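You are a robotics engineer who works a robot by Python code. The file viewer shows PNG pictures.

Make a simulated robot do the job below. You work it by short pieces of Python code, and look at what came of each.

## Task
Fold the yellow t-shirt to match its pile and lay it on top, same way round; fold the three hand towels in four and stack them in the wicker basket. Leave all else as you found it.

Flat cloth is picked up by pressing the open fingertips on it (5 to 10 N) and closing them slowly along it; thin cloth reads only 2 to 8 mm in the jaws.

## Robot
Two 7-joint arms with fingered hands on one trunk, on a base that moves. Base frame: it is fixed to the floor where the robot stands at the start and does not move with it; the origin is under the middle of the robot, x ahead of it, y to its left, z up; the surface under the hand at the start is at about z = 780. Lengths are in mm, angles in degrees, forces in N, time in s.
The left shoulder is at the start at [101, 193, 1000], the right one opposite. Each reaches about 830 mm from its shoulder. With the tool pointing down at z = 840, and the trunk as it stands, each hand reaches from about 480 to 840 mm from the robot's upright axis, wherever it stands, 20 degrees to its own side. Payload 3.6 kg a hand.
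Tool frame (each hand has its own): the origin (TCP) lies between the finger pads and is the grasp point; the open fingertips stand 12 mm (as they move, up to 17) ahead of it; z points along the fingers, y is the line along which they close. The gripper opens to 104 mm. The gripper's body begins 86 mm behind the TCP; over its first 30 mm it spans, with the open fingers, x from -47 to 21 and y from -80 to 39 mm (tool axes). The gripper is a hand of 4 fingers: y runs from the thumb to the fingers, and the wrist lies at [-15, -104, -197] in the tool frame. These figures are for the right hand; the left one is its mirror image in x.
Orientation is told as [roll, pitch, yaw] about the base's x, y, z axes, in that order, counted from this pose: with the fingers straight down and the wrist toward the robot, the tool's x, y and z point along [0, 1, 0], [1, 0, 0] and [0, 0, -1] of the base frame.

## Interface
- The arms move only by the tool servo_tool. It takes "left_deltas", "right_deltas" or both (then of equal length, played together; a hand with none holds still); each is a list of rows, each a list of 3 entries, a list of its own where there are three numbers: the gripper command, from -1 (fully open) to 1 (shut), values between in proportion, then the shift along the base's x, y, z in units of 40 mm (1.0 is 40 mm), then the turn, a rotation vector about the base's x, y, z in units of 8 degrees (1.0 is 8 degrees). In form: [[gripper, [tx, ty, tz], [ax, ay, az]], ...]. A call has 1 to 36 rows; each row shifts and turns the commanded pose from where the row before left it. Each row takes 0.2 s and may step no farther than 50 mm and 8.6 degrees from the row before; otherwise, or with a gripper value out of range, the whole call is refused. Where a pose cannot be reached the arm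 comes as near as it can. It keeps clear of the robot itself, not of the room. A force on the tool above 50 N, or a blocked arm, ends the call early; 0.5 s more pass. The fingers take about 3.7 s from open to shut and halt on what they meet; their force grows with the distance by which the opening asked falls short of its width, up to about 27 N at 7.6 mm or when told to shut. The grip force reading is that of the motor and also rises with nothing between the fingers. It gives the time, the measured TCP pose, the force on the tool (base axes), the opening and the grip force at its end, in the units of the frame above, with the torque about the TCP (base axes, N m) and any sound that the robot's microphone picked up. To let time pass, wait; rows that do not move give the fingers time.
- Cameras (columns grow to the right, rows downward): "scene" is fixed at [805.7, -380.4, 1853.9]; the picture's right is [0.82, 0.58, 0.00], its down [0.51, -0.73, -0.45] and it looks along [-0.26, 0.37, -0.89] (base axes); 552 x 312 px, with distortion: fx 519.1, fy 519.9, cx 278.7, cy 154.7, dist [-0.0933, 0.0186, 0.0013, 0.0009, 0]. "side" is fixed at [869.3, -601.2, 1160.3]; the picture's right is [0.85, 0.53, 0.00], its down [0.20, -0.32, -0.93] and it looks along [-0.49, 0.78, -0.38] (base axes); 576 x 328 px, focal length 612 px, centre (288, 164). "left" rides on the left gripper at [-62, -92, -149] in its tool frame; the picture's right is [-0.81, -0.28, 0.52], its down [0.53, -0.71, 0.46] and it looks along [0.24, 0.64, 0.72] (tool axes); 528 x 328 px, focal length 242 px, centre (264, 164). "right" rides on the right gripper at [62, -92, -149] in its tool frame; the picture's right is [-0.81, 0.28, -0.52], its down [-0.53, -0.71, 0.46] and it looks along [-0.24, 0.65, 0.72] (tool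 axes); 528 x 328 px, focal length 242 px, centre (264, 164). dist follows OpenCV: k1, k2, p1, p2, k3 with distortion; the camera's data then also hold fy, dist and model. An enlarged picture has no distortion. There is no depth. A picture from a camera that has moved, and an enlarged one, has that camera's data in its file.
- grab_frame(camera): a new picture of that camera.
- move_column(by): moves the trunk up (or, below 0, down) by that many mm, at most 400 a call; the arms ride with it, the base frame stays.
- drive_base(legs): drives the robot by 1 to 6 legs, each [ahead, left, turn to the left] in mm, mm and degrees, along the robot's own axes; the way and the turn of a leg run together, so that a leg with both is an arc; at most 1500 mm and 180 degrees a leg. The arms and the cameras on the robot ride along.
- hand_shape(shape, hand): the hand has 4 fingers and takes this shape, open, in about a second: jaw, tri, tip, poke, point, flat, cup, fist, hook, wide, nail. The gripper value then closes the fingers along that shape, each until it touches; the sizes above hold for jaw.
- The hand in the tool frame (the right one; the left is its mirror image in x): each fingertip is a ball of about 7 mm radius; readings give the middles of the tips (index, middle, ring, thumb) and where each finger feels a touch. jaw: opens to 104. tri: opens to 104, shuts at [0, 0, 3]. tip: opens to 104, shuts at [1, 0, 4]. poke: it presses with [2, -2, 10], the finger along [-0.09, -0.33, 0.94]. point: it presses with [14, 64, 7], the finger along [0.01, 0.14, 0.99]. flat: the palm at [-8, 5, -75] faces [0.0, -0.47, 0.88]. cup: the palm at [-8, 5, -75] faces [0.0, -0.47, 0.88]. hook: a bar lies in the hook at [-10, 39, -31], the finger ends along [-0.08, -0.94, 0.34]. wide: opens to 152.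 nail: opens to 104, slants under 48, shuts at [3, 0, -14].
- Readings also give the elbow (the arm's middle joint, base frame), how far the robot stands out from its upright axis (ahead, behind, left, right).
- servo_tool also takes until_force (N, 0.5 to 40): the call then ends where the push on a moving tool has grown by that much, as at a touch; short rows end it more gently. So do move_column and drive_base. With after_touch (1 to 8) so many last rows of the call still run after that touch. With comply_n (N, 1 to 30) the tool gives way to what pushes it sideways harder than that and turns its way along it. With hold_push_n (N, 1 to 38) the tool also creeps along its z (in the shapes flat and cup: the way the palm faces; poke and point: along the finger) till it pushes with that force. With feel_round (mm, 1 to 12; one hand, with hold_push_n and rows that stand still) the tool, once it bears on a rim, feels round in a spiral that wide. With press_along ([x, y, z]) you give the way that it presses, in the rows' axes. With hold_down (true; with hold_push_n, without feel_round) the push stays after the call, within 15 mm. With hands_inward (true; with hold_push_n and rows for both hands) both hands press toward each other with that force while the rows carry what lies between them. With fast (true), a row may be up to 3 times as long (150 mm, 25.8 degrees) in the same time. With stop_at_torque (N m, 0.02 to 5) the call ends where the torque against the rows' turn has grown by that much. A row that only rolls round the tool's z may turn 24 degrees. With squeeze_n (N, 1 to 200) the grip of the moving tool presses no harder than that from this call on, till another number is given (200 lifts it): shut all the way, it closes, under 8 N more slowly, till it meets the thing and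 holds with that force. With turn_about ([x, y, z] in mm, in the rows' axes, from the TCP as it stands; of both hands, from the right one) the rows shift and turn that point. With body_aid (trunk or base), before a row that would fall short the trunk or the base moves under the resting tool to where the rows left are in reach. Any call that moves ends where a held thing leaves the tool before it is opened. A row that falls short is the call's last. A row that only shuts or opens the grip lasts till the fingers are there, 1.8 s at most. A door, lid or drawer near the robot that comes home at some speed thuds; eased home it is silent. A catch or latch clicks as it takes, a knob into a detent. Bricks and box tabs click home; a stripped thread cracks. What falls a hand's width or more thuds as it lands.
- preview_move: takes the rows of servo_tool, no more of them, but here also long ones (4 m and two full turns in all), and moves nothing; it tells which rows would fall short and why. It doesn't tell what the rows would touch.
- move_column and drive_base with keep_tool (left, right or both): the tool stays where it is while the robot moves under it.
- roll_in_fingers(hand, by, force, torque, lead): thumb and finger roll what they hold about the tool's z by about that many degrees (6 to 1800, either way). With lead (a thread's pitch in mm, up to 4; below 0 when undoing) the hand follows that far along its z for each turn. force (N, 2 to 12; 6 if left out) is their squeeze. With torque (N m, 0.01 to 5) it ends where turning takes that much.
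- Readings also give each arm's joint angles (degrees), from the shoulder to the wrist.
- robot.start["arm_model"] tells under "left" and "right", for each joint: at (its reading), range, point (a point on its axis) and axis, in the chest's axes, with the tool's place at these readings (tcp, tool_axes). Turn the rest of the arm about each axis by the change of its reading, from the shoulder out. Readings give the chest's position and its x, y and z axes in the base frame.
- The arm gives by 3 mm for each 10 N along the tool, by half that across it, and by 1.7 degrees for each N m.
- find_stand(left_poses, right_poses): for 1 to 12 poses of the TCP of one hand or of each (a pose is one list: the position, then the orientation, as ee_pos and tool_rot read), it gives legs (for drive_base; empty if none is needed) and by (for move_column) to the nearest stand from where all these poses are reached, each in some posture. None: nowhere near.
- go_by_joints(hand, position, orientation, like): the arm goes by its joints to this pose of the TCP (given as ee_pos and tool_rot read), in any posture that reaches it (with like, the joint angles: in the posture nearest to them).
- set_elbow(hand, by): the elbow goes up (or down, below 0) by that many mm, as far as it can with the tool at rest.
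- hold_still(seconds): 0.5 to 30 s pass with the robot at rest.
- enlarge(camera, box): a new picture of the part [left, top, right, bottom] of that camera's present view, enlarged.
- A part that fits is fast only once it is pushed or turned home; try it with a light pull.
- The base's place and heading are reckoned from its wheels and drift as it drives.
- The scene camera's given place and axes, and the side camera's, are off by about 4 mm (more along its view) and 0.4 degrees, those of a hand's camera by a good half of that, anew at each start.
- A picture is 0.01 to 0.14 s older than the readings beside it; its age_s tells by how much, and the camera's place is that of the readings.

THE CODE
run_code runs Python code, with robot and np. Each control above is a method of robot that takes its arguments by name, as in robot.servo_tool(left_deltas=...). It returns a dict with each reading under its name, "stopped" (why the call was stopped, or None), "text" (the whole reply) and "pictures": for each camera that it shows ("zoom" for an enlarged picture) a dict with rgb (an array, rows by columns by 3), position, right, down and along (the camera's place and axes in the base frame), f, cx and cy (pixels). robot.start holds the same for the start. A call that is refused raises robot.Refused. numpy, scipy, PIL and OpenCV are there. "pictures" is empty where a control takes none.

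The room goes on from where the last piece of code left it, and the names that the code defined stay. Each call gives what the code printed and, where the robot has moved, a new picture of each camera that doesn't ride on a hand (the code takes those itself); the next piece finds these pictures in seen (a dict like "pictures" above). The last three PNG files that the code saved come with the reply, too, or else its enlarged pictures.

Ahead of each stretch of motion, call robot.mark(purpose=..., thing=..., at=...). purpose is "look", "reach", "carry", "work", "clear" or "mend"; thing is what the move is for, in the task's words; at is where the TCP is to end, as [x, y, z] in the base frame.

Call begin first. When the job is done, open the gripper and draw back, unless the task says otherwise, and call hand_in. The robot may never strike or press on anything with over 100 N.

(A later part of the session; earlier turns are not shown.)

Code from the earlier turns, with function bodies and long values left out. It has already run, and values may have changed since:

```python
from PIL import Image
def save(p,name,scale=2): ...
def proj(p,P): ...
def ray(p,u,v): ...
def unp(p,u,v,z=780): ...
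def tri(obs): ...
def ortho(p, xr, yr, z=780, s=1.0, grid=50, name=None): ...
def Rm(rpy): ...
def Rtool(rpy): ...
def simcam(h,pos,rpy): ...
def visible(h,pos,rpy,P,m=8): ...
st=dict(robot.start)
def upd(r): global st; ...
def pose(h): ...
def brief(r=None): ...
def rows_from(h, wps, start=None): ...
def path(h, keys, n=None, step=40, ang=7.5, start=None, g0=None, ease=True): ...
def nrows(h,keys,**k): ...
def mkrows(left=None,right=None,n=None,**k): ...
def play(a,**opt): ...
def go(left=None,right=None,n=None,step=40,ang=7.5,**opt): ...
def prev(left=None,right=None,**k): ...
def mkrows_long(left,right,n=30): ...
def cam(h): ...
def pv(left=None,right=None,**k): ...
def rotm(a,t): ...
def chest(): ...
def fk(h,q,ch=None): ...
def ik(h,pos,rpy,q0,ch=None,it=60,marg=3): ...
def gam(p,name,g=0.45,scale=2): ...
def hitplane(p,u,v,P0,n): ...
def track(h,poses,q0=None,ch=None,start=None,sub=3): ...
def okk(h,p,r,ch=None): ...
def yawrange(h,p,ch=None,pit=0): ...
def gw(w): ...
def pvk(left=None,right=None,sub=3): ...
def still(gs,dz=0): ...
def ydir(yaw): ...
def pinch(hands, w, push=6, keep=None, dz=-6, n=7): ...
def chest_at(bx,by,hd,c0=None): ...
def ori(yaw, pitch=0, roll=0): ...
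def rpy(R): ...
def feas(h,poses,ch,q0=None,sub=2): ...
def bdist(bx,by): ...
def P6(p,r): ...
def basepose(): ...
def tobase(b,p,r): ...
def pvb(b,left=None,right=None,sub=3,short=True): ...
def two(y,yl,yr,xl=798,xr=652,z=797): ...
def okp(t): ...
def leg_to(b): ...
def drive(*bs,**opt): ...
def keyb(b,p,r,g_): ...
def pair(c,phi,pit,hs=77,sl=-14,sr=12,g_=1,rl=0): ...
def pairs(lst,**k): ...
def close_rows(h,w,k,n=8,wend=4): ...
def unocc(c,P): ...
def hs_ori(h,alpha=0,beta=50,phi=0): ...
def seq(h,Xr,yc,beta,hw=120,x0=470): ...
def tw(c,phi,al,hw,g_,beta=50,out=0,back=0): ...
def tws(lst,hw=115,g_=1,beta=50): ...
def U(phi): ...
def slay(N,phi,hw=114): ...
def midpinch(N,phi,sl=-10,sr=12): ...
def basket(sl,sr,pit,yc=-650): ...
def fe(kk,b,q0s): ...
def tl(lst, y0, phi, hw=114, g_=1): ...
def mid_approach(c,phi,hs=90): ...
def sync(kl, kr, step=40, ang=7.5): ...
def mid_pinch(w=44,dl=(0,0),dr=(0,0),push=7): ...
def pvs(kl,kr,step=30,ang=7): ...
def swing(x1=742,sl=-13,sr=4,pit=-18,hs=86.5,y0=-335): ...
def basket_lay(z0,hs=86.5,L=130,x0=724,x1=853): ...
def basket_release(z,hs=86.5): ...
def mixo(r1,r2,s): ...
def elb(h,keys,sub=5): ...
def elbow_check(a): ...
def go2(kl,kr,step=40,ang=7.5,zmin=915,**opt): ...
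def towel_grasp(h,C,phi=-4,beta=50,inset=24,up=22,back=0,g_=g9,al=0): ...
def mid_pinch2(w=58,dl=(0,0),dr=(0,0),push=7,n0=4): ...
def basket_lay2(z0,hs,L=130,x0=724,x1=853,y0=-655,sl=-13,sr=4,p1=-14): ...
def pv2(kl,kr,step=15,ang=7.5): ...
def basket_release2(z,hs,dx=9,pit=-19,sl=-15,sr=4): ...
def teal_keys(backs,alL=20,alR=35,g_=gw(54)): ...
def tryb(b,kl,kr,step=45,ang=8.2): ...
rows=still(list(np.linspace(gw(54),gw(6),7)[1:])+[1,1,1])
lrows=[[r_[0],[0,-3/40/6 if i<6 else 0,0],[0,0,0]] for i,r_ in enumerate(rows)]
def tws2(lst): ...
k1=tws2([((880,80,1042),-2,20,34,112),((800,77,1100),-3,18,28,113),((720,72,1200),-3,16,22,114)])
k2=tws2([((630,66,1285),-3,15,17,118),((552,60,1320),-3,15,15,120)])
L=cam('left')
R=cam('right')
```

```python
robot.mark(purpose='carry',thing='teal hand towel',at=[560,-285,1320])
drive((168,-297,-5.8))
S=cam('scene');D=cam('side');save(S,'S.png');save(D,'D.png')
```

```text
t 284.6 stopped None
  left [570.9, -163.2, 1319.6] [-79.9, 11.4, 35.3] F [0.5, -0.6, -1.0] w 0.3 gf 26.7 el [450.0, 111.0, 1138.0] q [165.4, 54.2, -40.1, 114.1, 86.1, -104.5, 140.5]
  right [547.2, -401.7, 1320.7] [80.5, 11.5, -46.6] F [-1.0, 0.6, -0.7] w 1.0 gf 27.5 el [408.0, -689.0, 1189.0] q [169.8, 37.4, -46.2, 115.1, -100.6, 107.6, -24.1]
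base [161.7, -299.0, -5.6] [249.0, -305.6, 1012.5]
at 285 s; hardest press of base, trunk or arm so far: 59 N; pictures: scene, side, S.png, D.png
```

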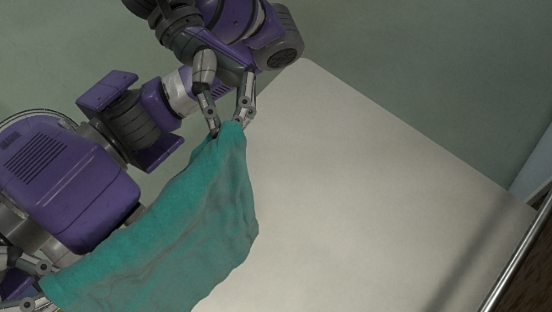

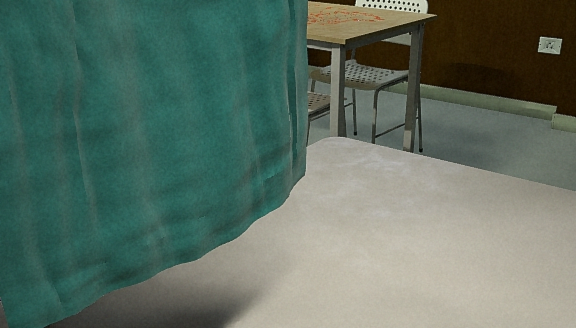

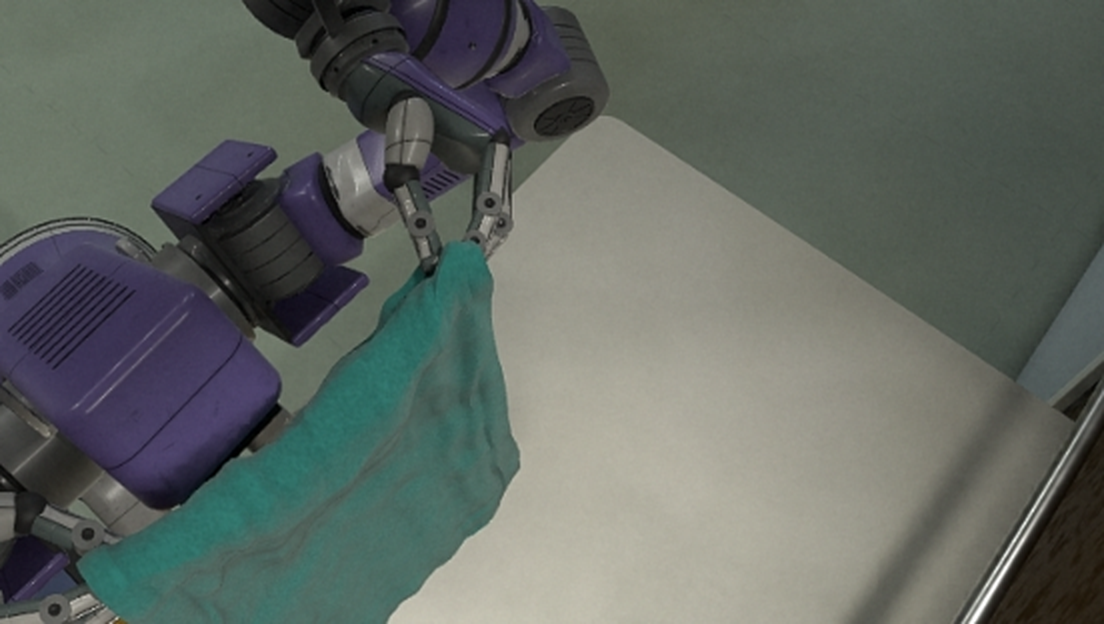

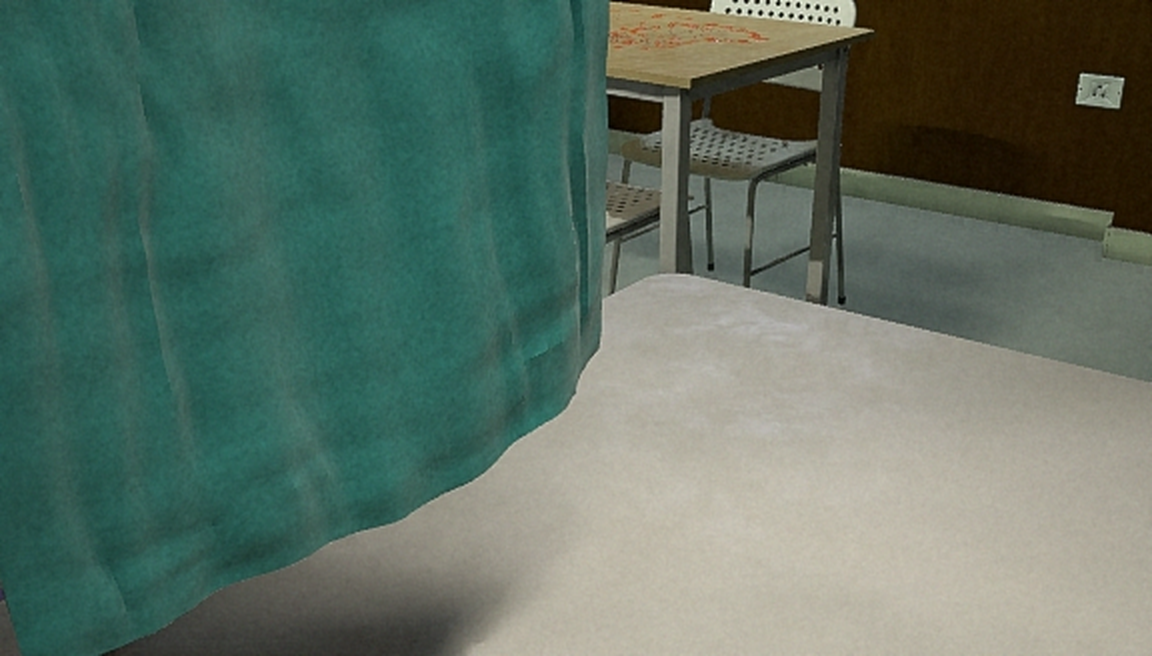

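```python
import time
def tealedge(p):
    im=np.asarray(p['rgb']).astype(int);m=(im[...,1]-im[...,0]>25)
    out=[]
    for row in (100,150,165):
        c=np.where(m[row,:400])[0];out.append(int(c.max()) if len(c) else -1)
    for col in (50,150,250):
        c=np.where(m[:,col])[0];out.append(int(c.max()) if len(c) else -1)
    return out
print(tealedge(D))
for i in range(6):
    D=cam('side');print(tealedge(D))
S=cam('scene');save(S,'S.png');save(D,'D.png')
```

```text
[300, 296, 298, 326, 278, 227]
[309, 305, 308, 327, 283, 233]
[309, 305, 308, 327, 283, 233]
[309, 304, 308, 327, 283, 233]
[308, 305, 308, 327, 283, 233]
[308, 304, 308, 327, 283, 233]
[309, 305, 308, 327, 283, 233]
at 287 s; hardest press of base, trunk or arm so far: 59 N; pictures: S.png, D.png
```

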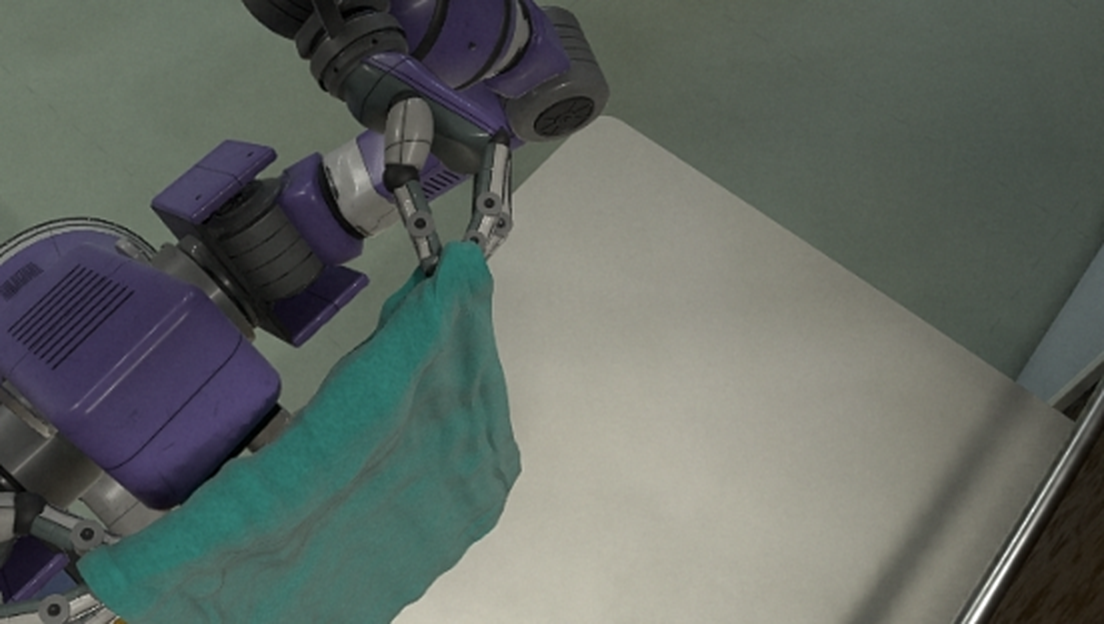

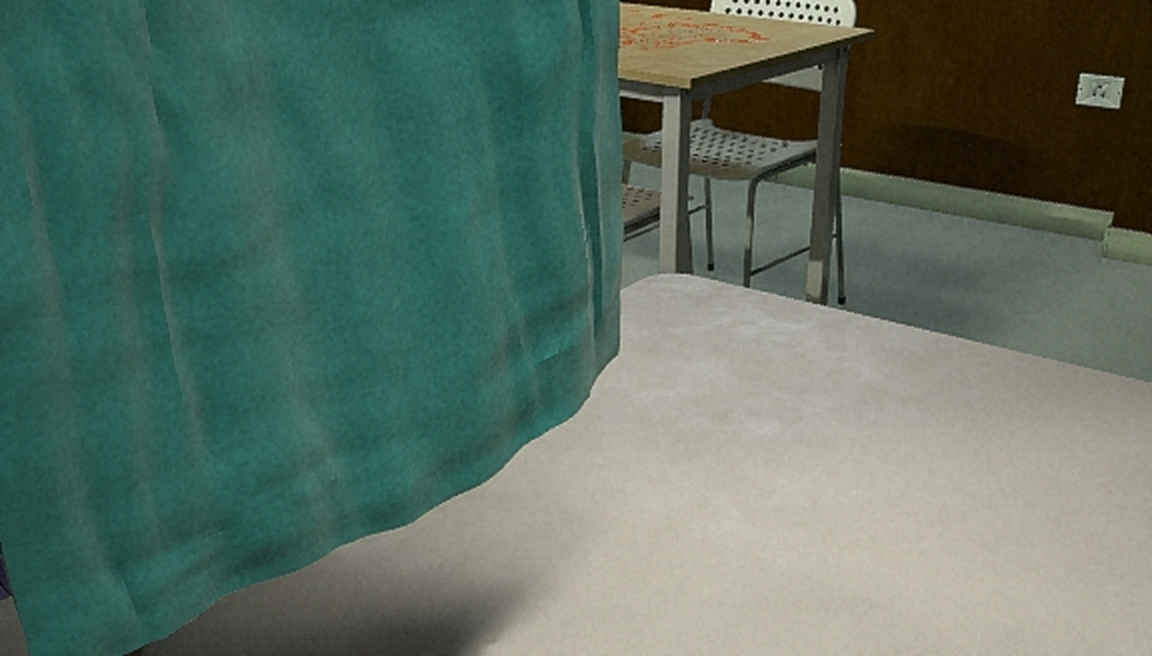

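```python
upd(robot.hold_still(seconds=1.5))
for i in range(8):
    r=robot.grab_frame(camera='side');D=r['pictures']['side'];print(r.get('clock'),tealedge(D))
S=cam('scene');D=cam('side');save(S,'S.png');save(D,'D.png')
```

```text
None [309, 305, 309, 327, 284, 233]
None [310, 305, 309, 327, 284, 234]
None [309, 305, 309, 327, 284, 233]
None [309, 305, 309, 327, 284, 233]
None [309, 305, 309, 327, 284, 233]
None [309, 305, 308, 327, 284, 233]
None [309, 305, 309, 327, 284, 234]
None [309, 305, 309, 327, 284, 233]
at 289 s; hardest press of base, trunk or arm so far: 59 N; pictures: scene, side, S.png, D.png
```

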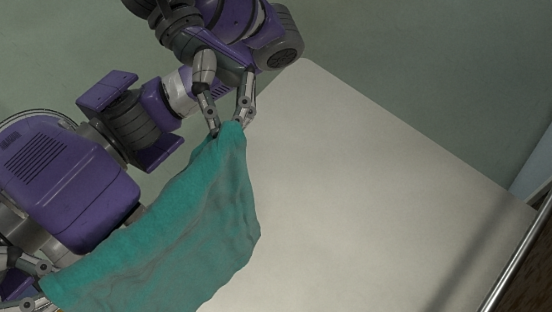

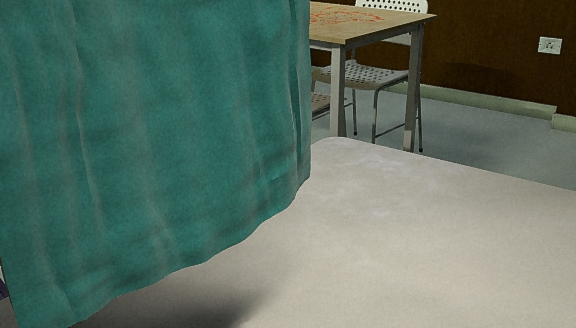

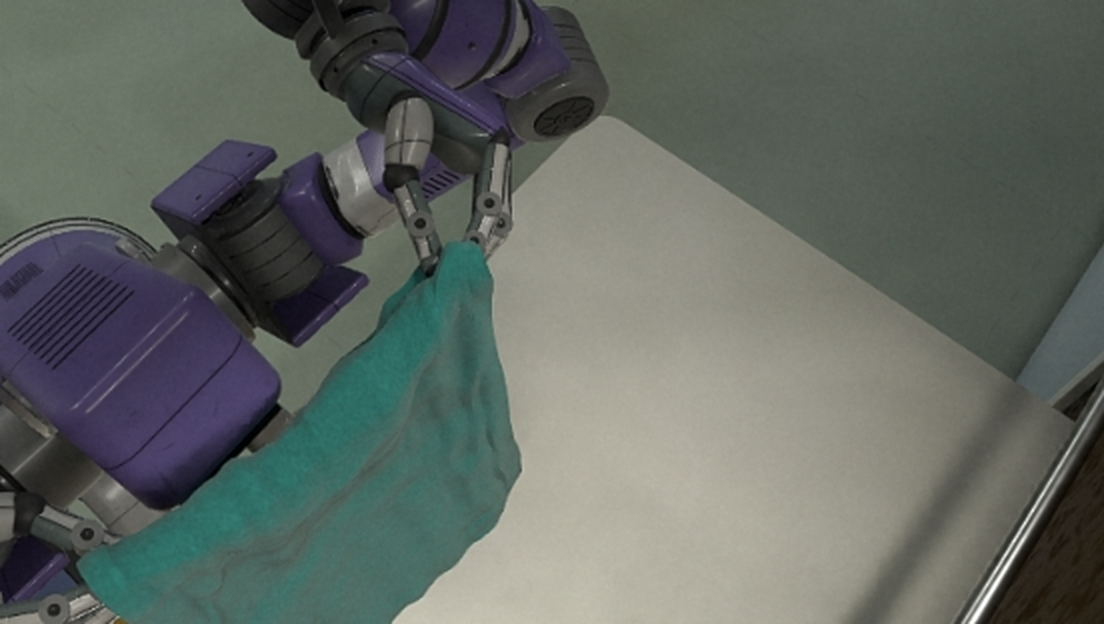

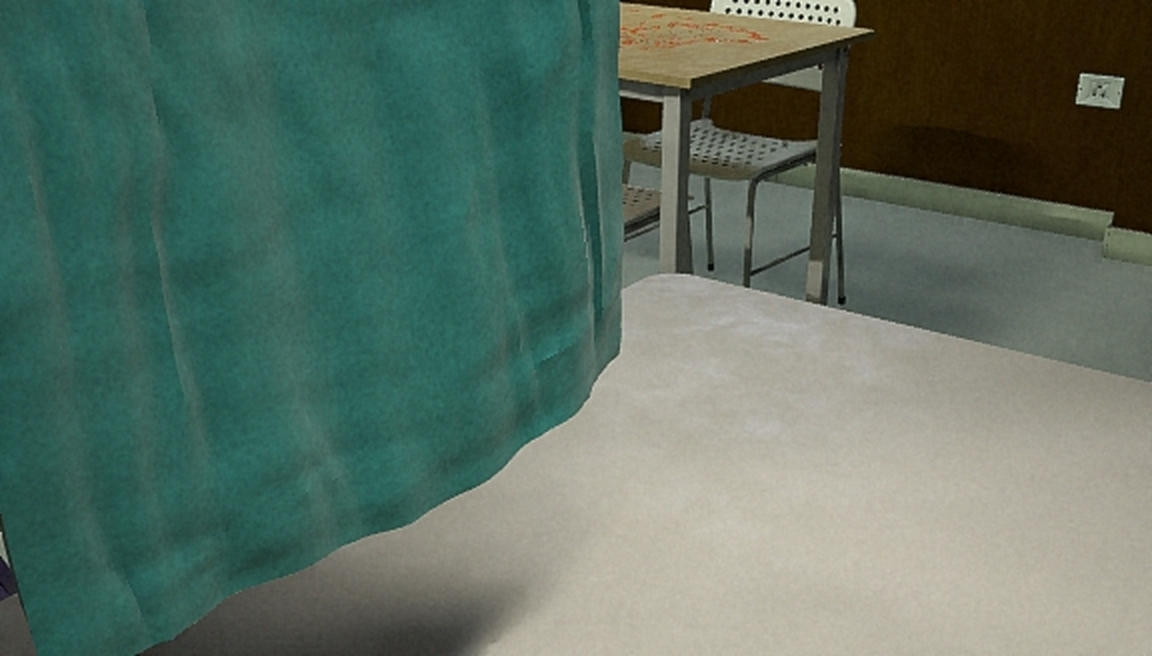

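```python
print(tri([(S,521/2,465/2),(D,620/2,353/2)]))
print(tri([(S,496/2,526/2),(D,578/2,412/2)]))
print(tri([(S,440/2,577/2),(D,492/2,478/2)]))
for uv in [(620,353),(578,412),(492,478),(410,524),(300,570),(175,640),(140,655)]:
    print(uv,hitplane(D,uv[0]/2,uv[1]/2,(595,-285,900),(np.cos(np.radians(-6)),np.sin(np.radians(-6)),0)).round())
print(proj(S,pose('left')[0])*2,proj(S,pose('right')[0])*2)
```

```text
(array([ 603. , -147. ,  932.9]), [2.870661468862402, 2.8706614688626177])
(array([ 617.7, -206.4,  930.6]), [2.4764980091255095, 2.4764980091253963])
(array([ 609.3, -268.3,  926.2]), [9.033978602157132, 9.03397860215718])
(620, 353) [ 609. -152.  936.]
(578, 412) [ 606. -183.  917.]
(492, 478) [ 600. -240.  909.]
(410, 524) [ 595. -288.  910.]
(300, 570) [ 589. -341.  917.]
(175, 640) [ 584. -393.  917.]
(140, 655) [ 582. -405.  918.]
[445.  249.8] [131.6 548.6]
at 289 s; hardest press of base, trunk or arm so far: 59 N; pictures: none, as the robot has not moved
```

```python
robot.mark(purpose='work',thing='teal hand towel',at=[824,-290,948])
r=go2(*tl([(551,1260,18),(547,1170,25),(582,1152,27),(710,1047,36),(824,948,45)],-283,-1,hw=121),step=22,zmin=935)
S=cam('scene');D=cam('side');L=cam('left');R=cam('right')
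ortho(S,(450,950),(-550,-50),z=783,s=1.6,name='o.png');save(L,'L.png');save(R,'R.png')
```

```text
25 rows; every row is in reach ; lowest elbow, q5 margin {'left': (984, array([487., 122., 984.]), 67), 'right': (984, array([ 488., -697.,  984.]), 44)}
t 294.3 stopped None
  left [825.8, -166.1, 947.8] [-57.1, 32.5, 48.9] F [0.5, -0.7, -0.6] w 0.2 gf 27.7 el [488.0, 121.0, 984.0] q [118.7, 59.8, -62.5, 108.8, 65.8, -71.3, 137.0]
  right [822.3, -408.1, 947.1] [57.4, 32.9, -50.7] F [-1.2, 0.4, -0.5] w 0.0 gf 27.1 el [488.0, -697.0, 983.0] q [121.7, 38.4, -66.3, 101.1, -119.3, 72.9, -39.6]
at 295 s; hardest press of base, trunk or arm so far: 59 N; pictures: scene, side, o.png, L.png, R.png
```

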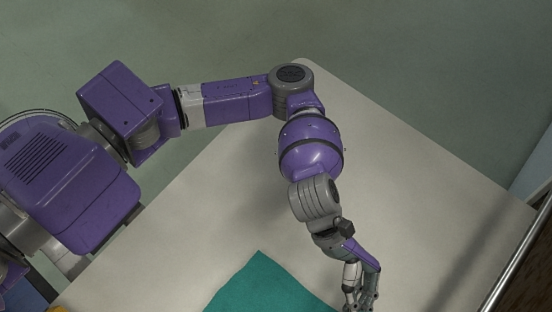

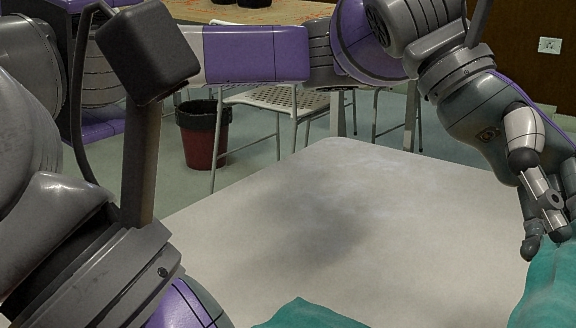

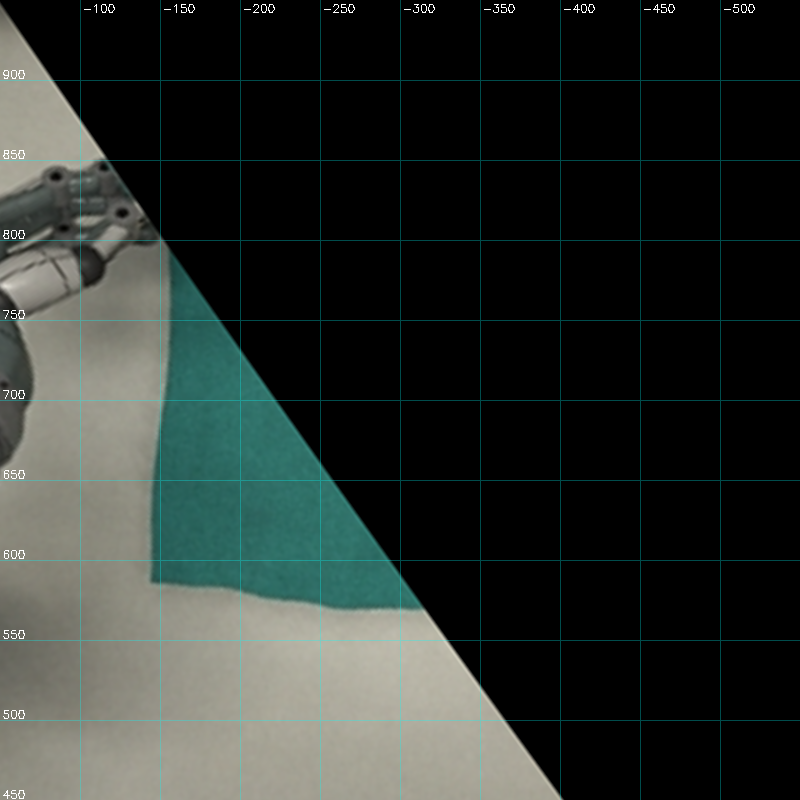

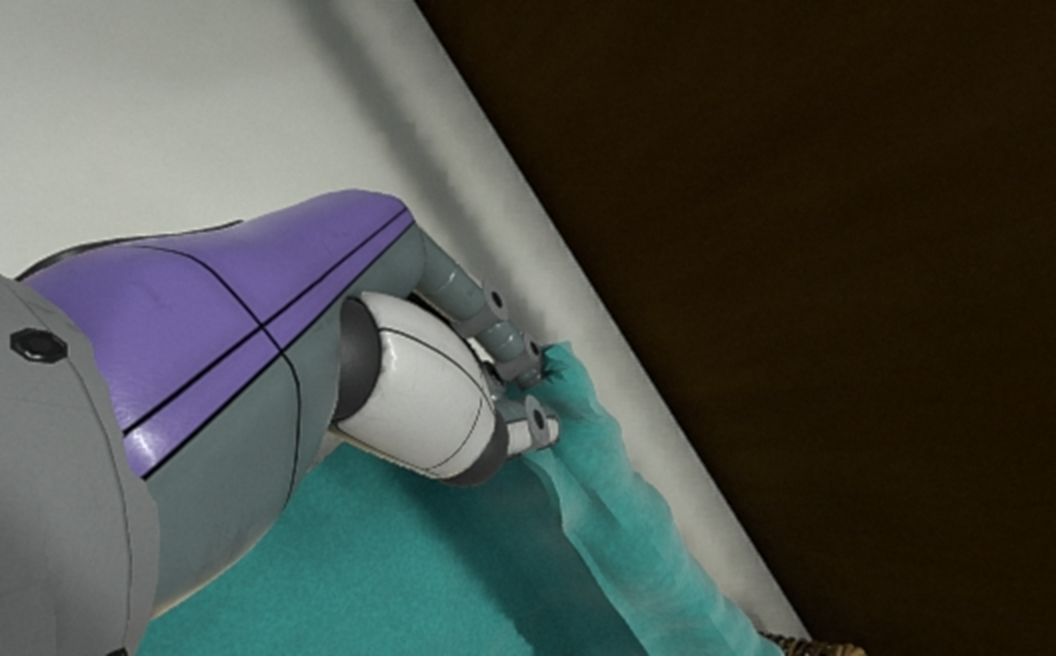

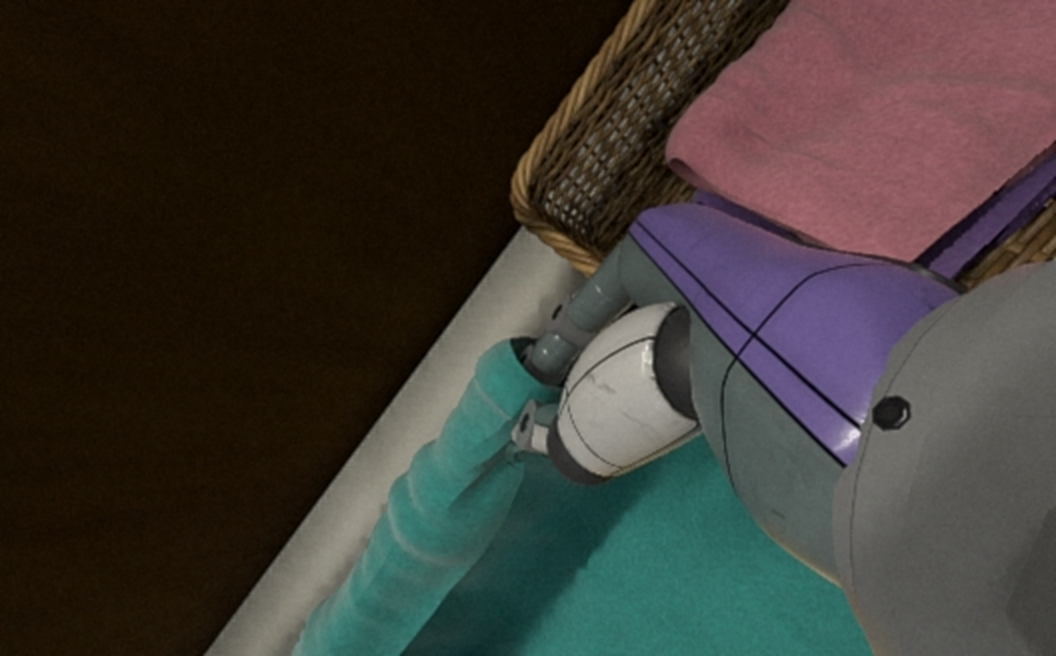

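```python
robot.mark(purpose='work',thing='teal hand towel',at=[627,-288,844])
r=go2(*tl([(762,946,50),(700,918,60),(650,871,72),(628,844,78)],-287,-2,hw=123),step=22,zmin=935)
S=cam('scene');D=cam('side');L=cam('left');R=cam('right')
a=ortho(S,(480,880),(-520,-100),z=783,s=1.4);b=ortho(L,(480,880),(-520,-100),z=783,s=1.4);c=ortho(R,(480,880),(-520,-100),z=783,s=1.4)
Image.fromarray(np.hstack([a,b,c])).save('o.png');save(L,'L.png');save(R,'R.png')
```

```text
12 rows; every row is in reach ; lowest elbow, q5 margin {'left': (983, array([428., 162., 983.]), 73), 'right': (963, array([ 441., -742.,  963.]), 46)}
t 297.8 stopped None
  left [631.8, -164.6, 844.4] [-18.5, 48.9, 74.2] F [0.7, -0.1, 0.5] w 0.3 gf 26.5 el [427.0, 162.0, 982.0] q [112.4, 73.2, -63.2, 131.9, 90.5, -84.3, 150.6]
  right [622.4, -410.3, 844.9] [18.1, 48.6, -78.2] F [-1.4, 0.3, -0.5] w 0.0 gf 27.2 el [441.0, -742.0, 962.0] q [115.1, 50.0, -65.9, 127.1, -94.9, 90.1, -20.4]
at 298 s; hardest press of base, trunk or arm so far: 59 N; pictures: scene, side, o.png, L.png, R.png
```

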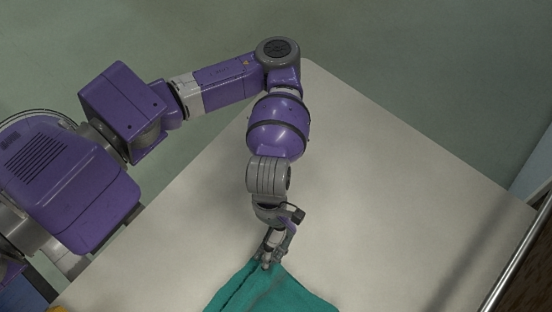

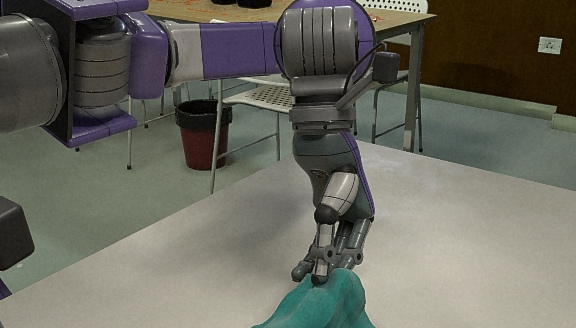

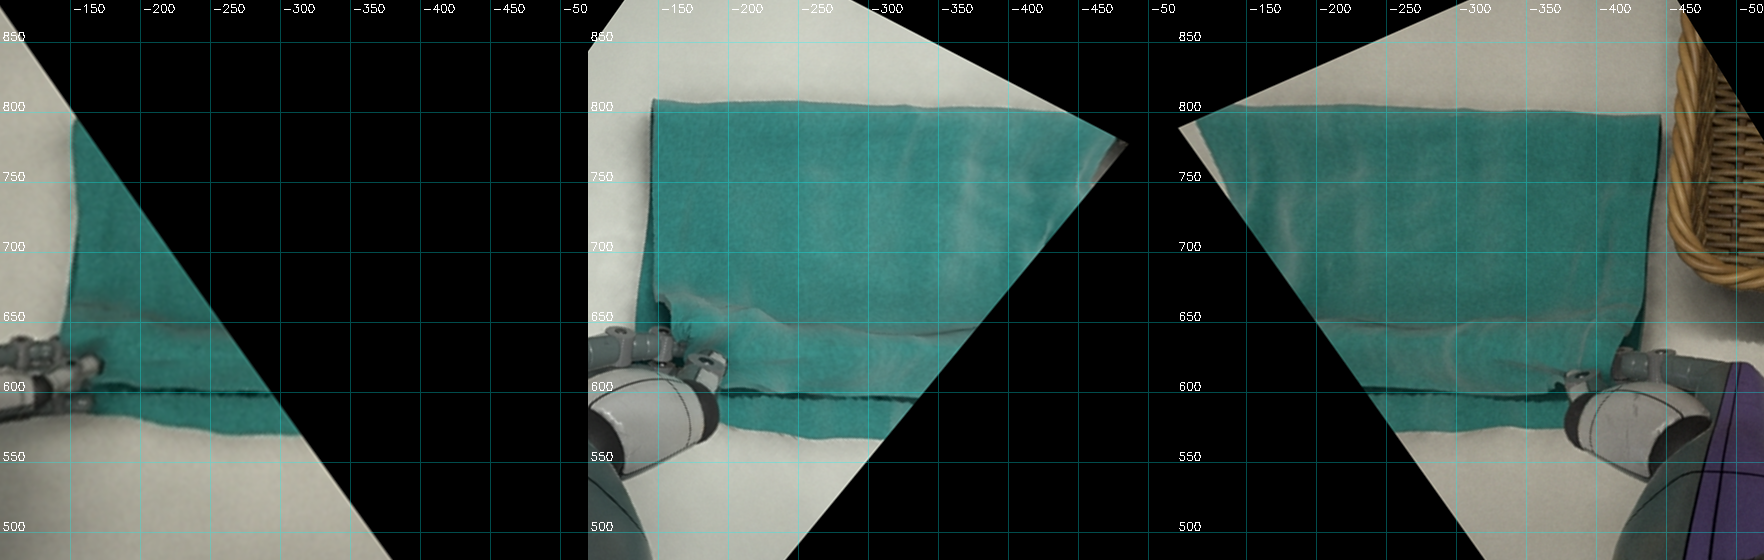

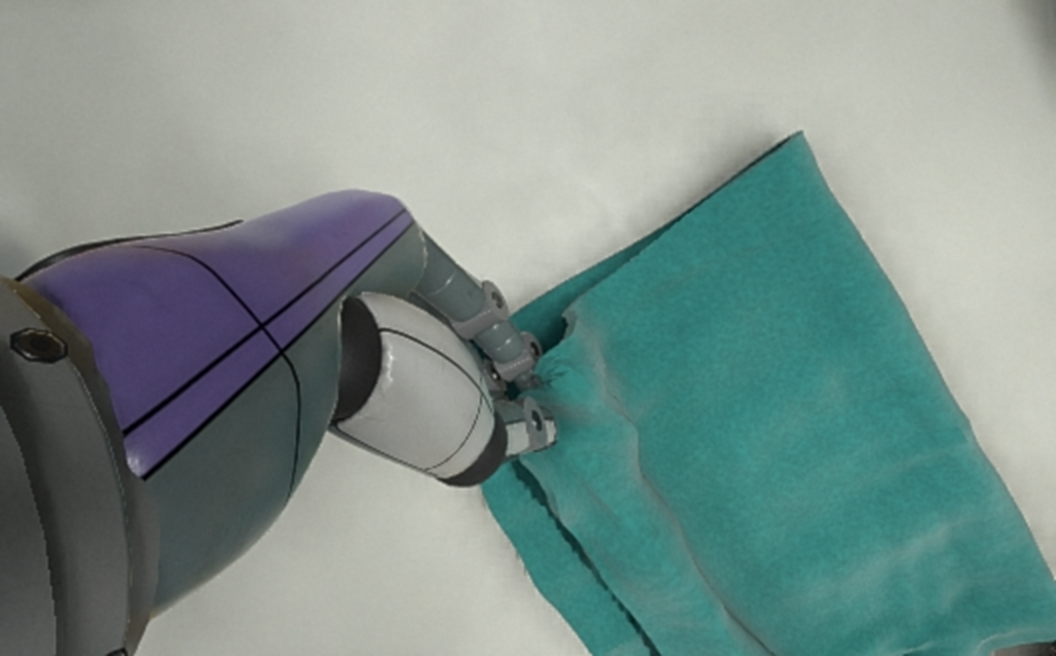

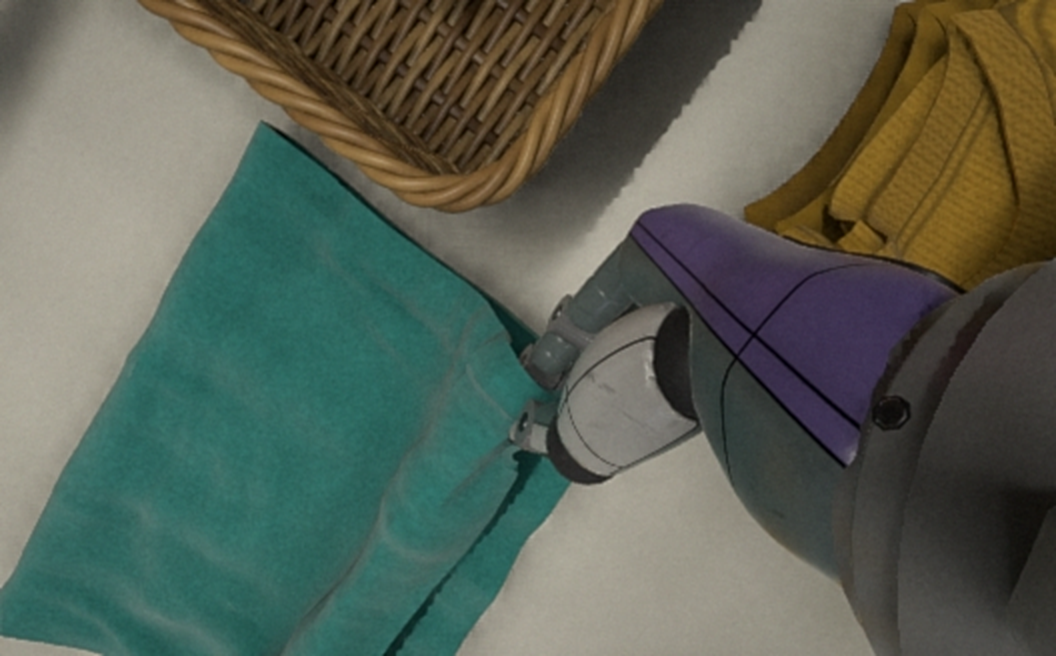

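```python
robot.mark(purpose='work',thing='teal hand towel',at=[603,-282,813])
r=go2(*tws([((611,-284,823),-2,83,125),((603,-282,813),-2,85,127)]),step=14,zmin=925)
S=cam('scene');L=cam('left');R=cam('right')
a=ortho(S,(480,880),(-520,-100),z=783,s=1.4);b=ortho(L,(480,880),(-520,-100),z=783,s=1.4);c=ortho(R,(480,880),(-520,-100),z=783,s=1.4)
Image.fromarray(np.hstack([a,b,c])).save('o.png');save(L,'L.png');save(R,'R.png')
```

```text
4 rows; every row is in reach ; lowest elbow, q5 margin {'left': (978, array([416., 167., 978.]), 71), 'right': (950, array([ 436., -743.,  950.]), 70)}
t 299.1 stopped None
  left [607.7, -155.1, 812.8] [-7.9, 49.7, 81.8] F [1.1, -0.8, 0.9] w 0.3 gf 27.2 el [416.0, 167.0, 977.0] q [108.8, 75.1, -65.0, 132.1, 93.0, -84.3, 148.9]
  right [599.5, -408.5, 813.3] [8.3, 49.6, -85.6] F [-1.1, 1.0, -0.5] w 0.0 gf 26.8 el [437.0, -743.0, 949.0] q [111.7, 50.3, -67.5, 127.7, -93.1, 90.1, -19.3]
at 299 s; hardest press of base, trunk or arm so far: 59 N; pictures: scene, side, o.png, L.png, R.png
```

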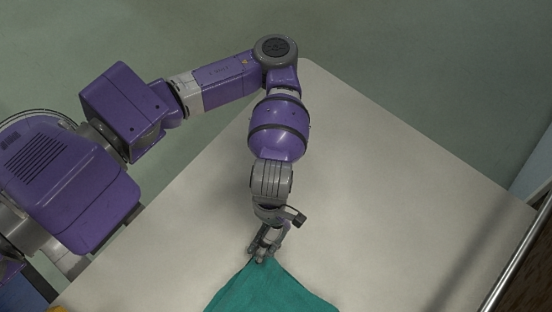

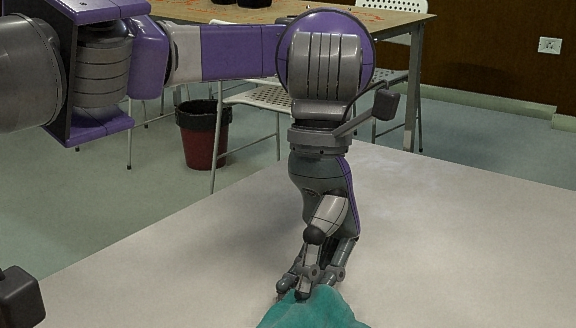

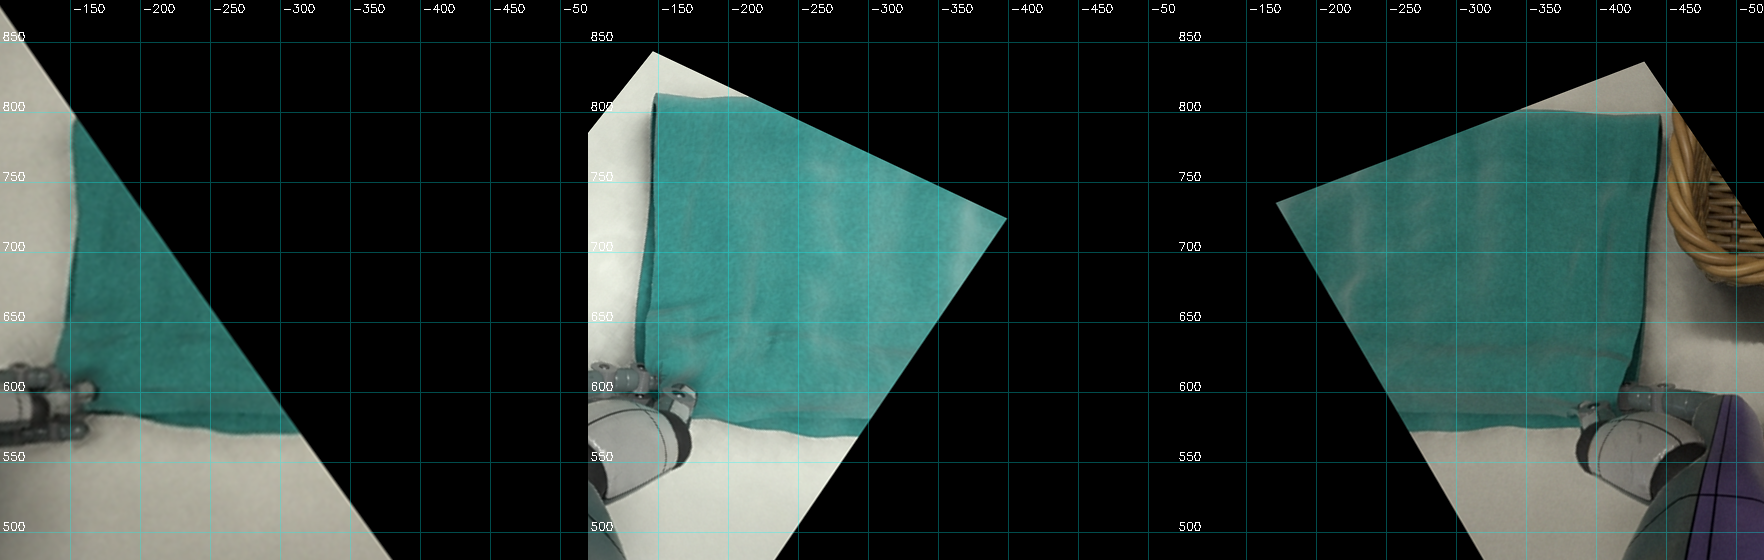

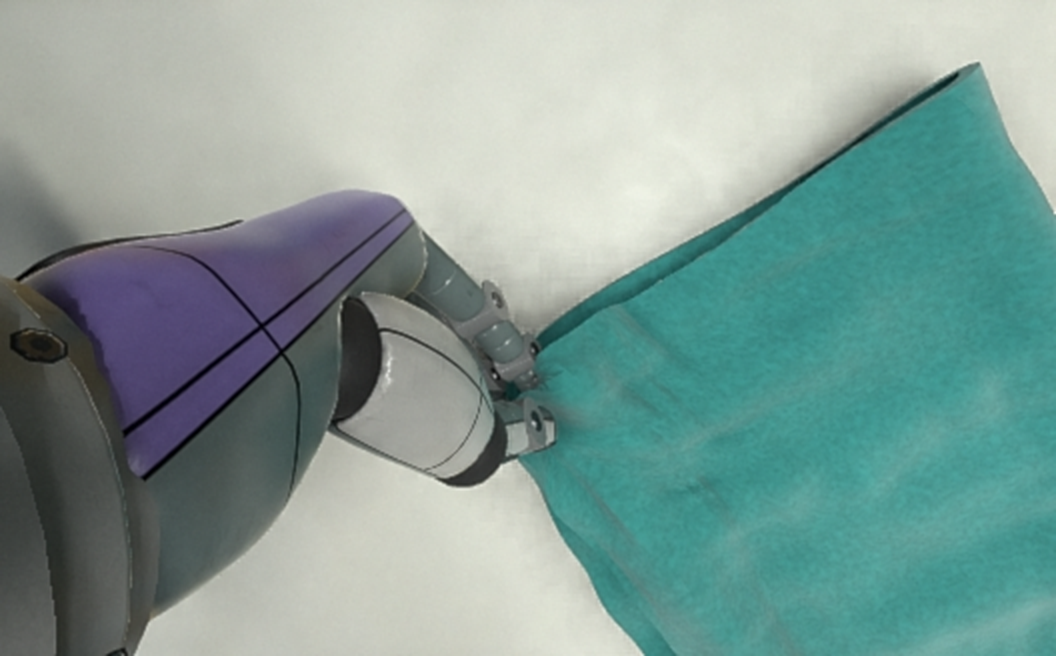

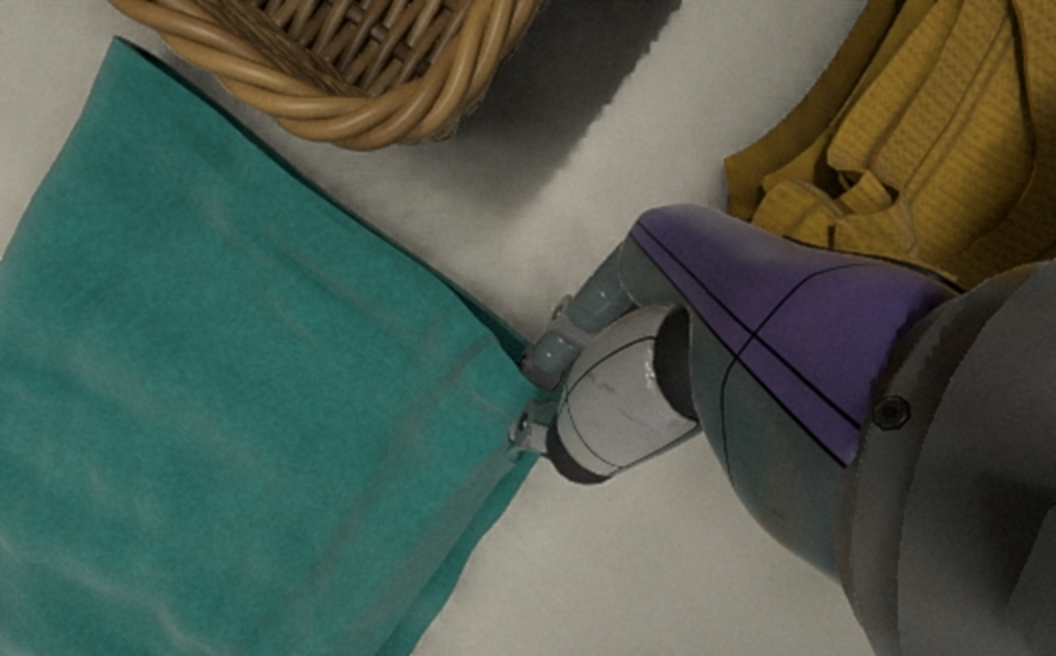

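```python
robot.mark(purpose='work',thing='teal hand towel',at=[598,-282,814])
kl,kr=tws([((598,-282,814),-2.6,85,127)])
a=mkrows(kl,kr,2)
for h,s in(('left',-1),('right',1)): a[h+'_deltas']+= [[gw(22),[0,s*0.6/40,0.8/40],[0,0,0]]]*5
play(a);brief()
robot.mark(purpose='clear',thing='teal hand towel',at=[610,-284,892])
kl,kr=tws([((598,-282,826),-2.5,85,143),((601,-282,840),-2,85,159),((606,-283,866),-2,85,172),((612,-286,892),-2,85,172)],g_=gw(24))
kr=[(np.array(p)+[d,0,0],r_,g_) for (p,r_,g_),d in zip(kr,(3,8,10,6))]
r=go2(kl,kr,step=16,zmin=925)
S=cam('scene');L=cam('left');R=cam('right')
a=ortho(S,(480,880),(-520,-100),z=785,s=1.4);b=ortho(L,(480,880),(-520,-100),z=785,s=1.4);c=ortho(R,(480,880),(-520,-100),z=785,s=1.4)
Image.fromarray(np.hstack([a,b,c])).save('o.png');save(L,'L.png');save(R,'R.png')
```

```text
t 301.0 stopped None
  left [604.1, -157.8, 817.9] [-7.4, 49.6, 81.9] F [1.1, -0.3, 0.8] w 22.3 gf 0.0 el [419.0, 166.0, 978.0] q [109.4, 74.7, -64.4, 132.6, 93.9, -85.4, 149.8]
  right [592.2, -406.8, 817.6] [7.4, 49.8, -86.8] F [-1.3, 0.4, -0.7] w 22.7 gf 0.1 el [437.0, -743.0, 951.0] q [112.0, 50.4, -66.9, 128.9, -92.0, 90.8, -17.5]
7 rows; every row is in reach ; lowest elbow, q5 margin {'left': (982, array([406., 172., 982.]), 59), 'right': (954, array([ 427., -750.,  954.]), 73)}
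t 302.8 stopped None
  left [618.0, -113.4, 892.3] [-7.7, 49.8, 82.0] F [1.0, -0.3, 0.7] w 23.6 gf 0.0 el [405.0, 173.0, 997.0] q [115.9, 77.5, -56.6, 124.5, 104.8, -96.0, 142.0]
  right [612.0, -457.8, 892.3] [7.3, 49.8, -86.9] F [-1.4, 0.5, -0.5] w 24.1 gf 0.0 el [421.0, -758.0, 987.0] q [120.2, 54.8, -61.1, 120.9, -80.2, 97.9, -26.9]
at 303 s; hardest press of base, trunk or arm so far: 59 N; pictures: scene, side, o.png, L.png, R.png
```

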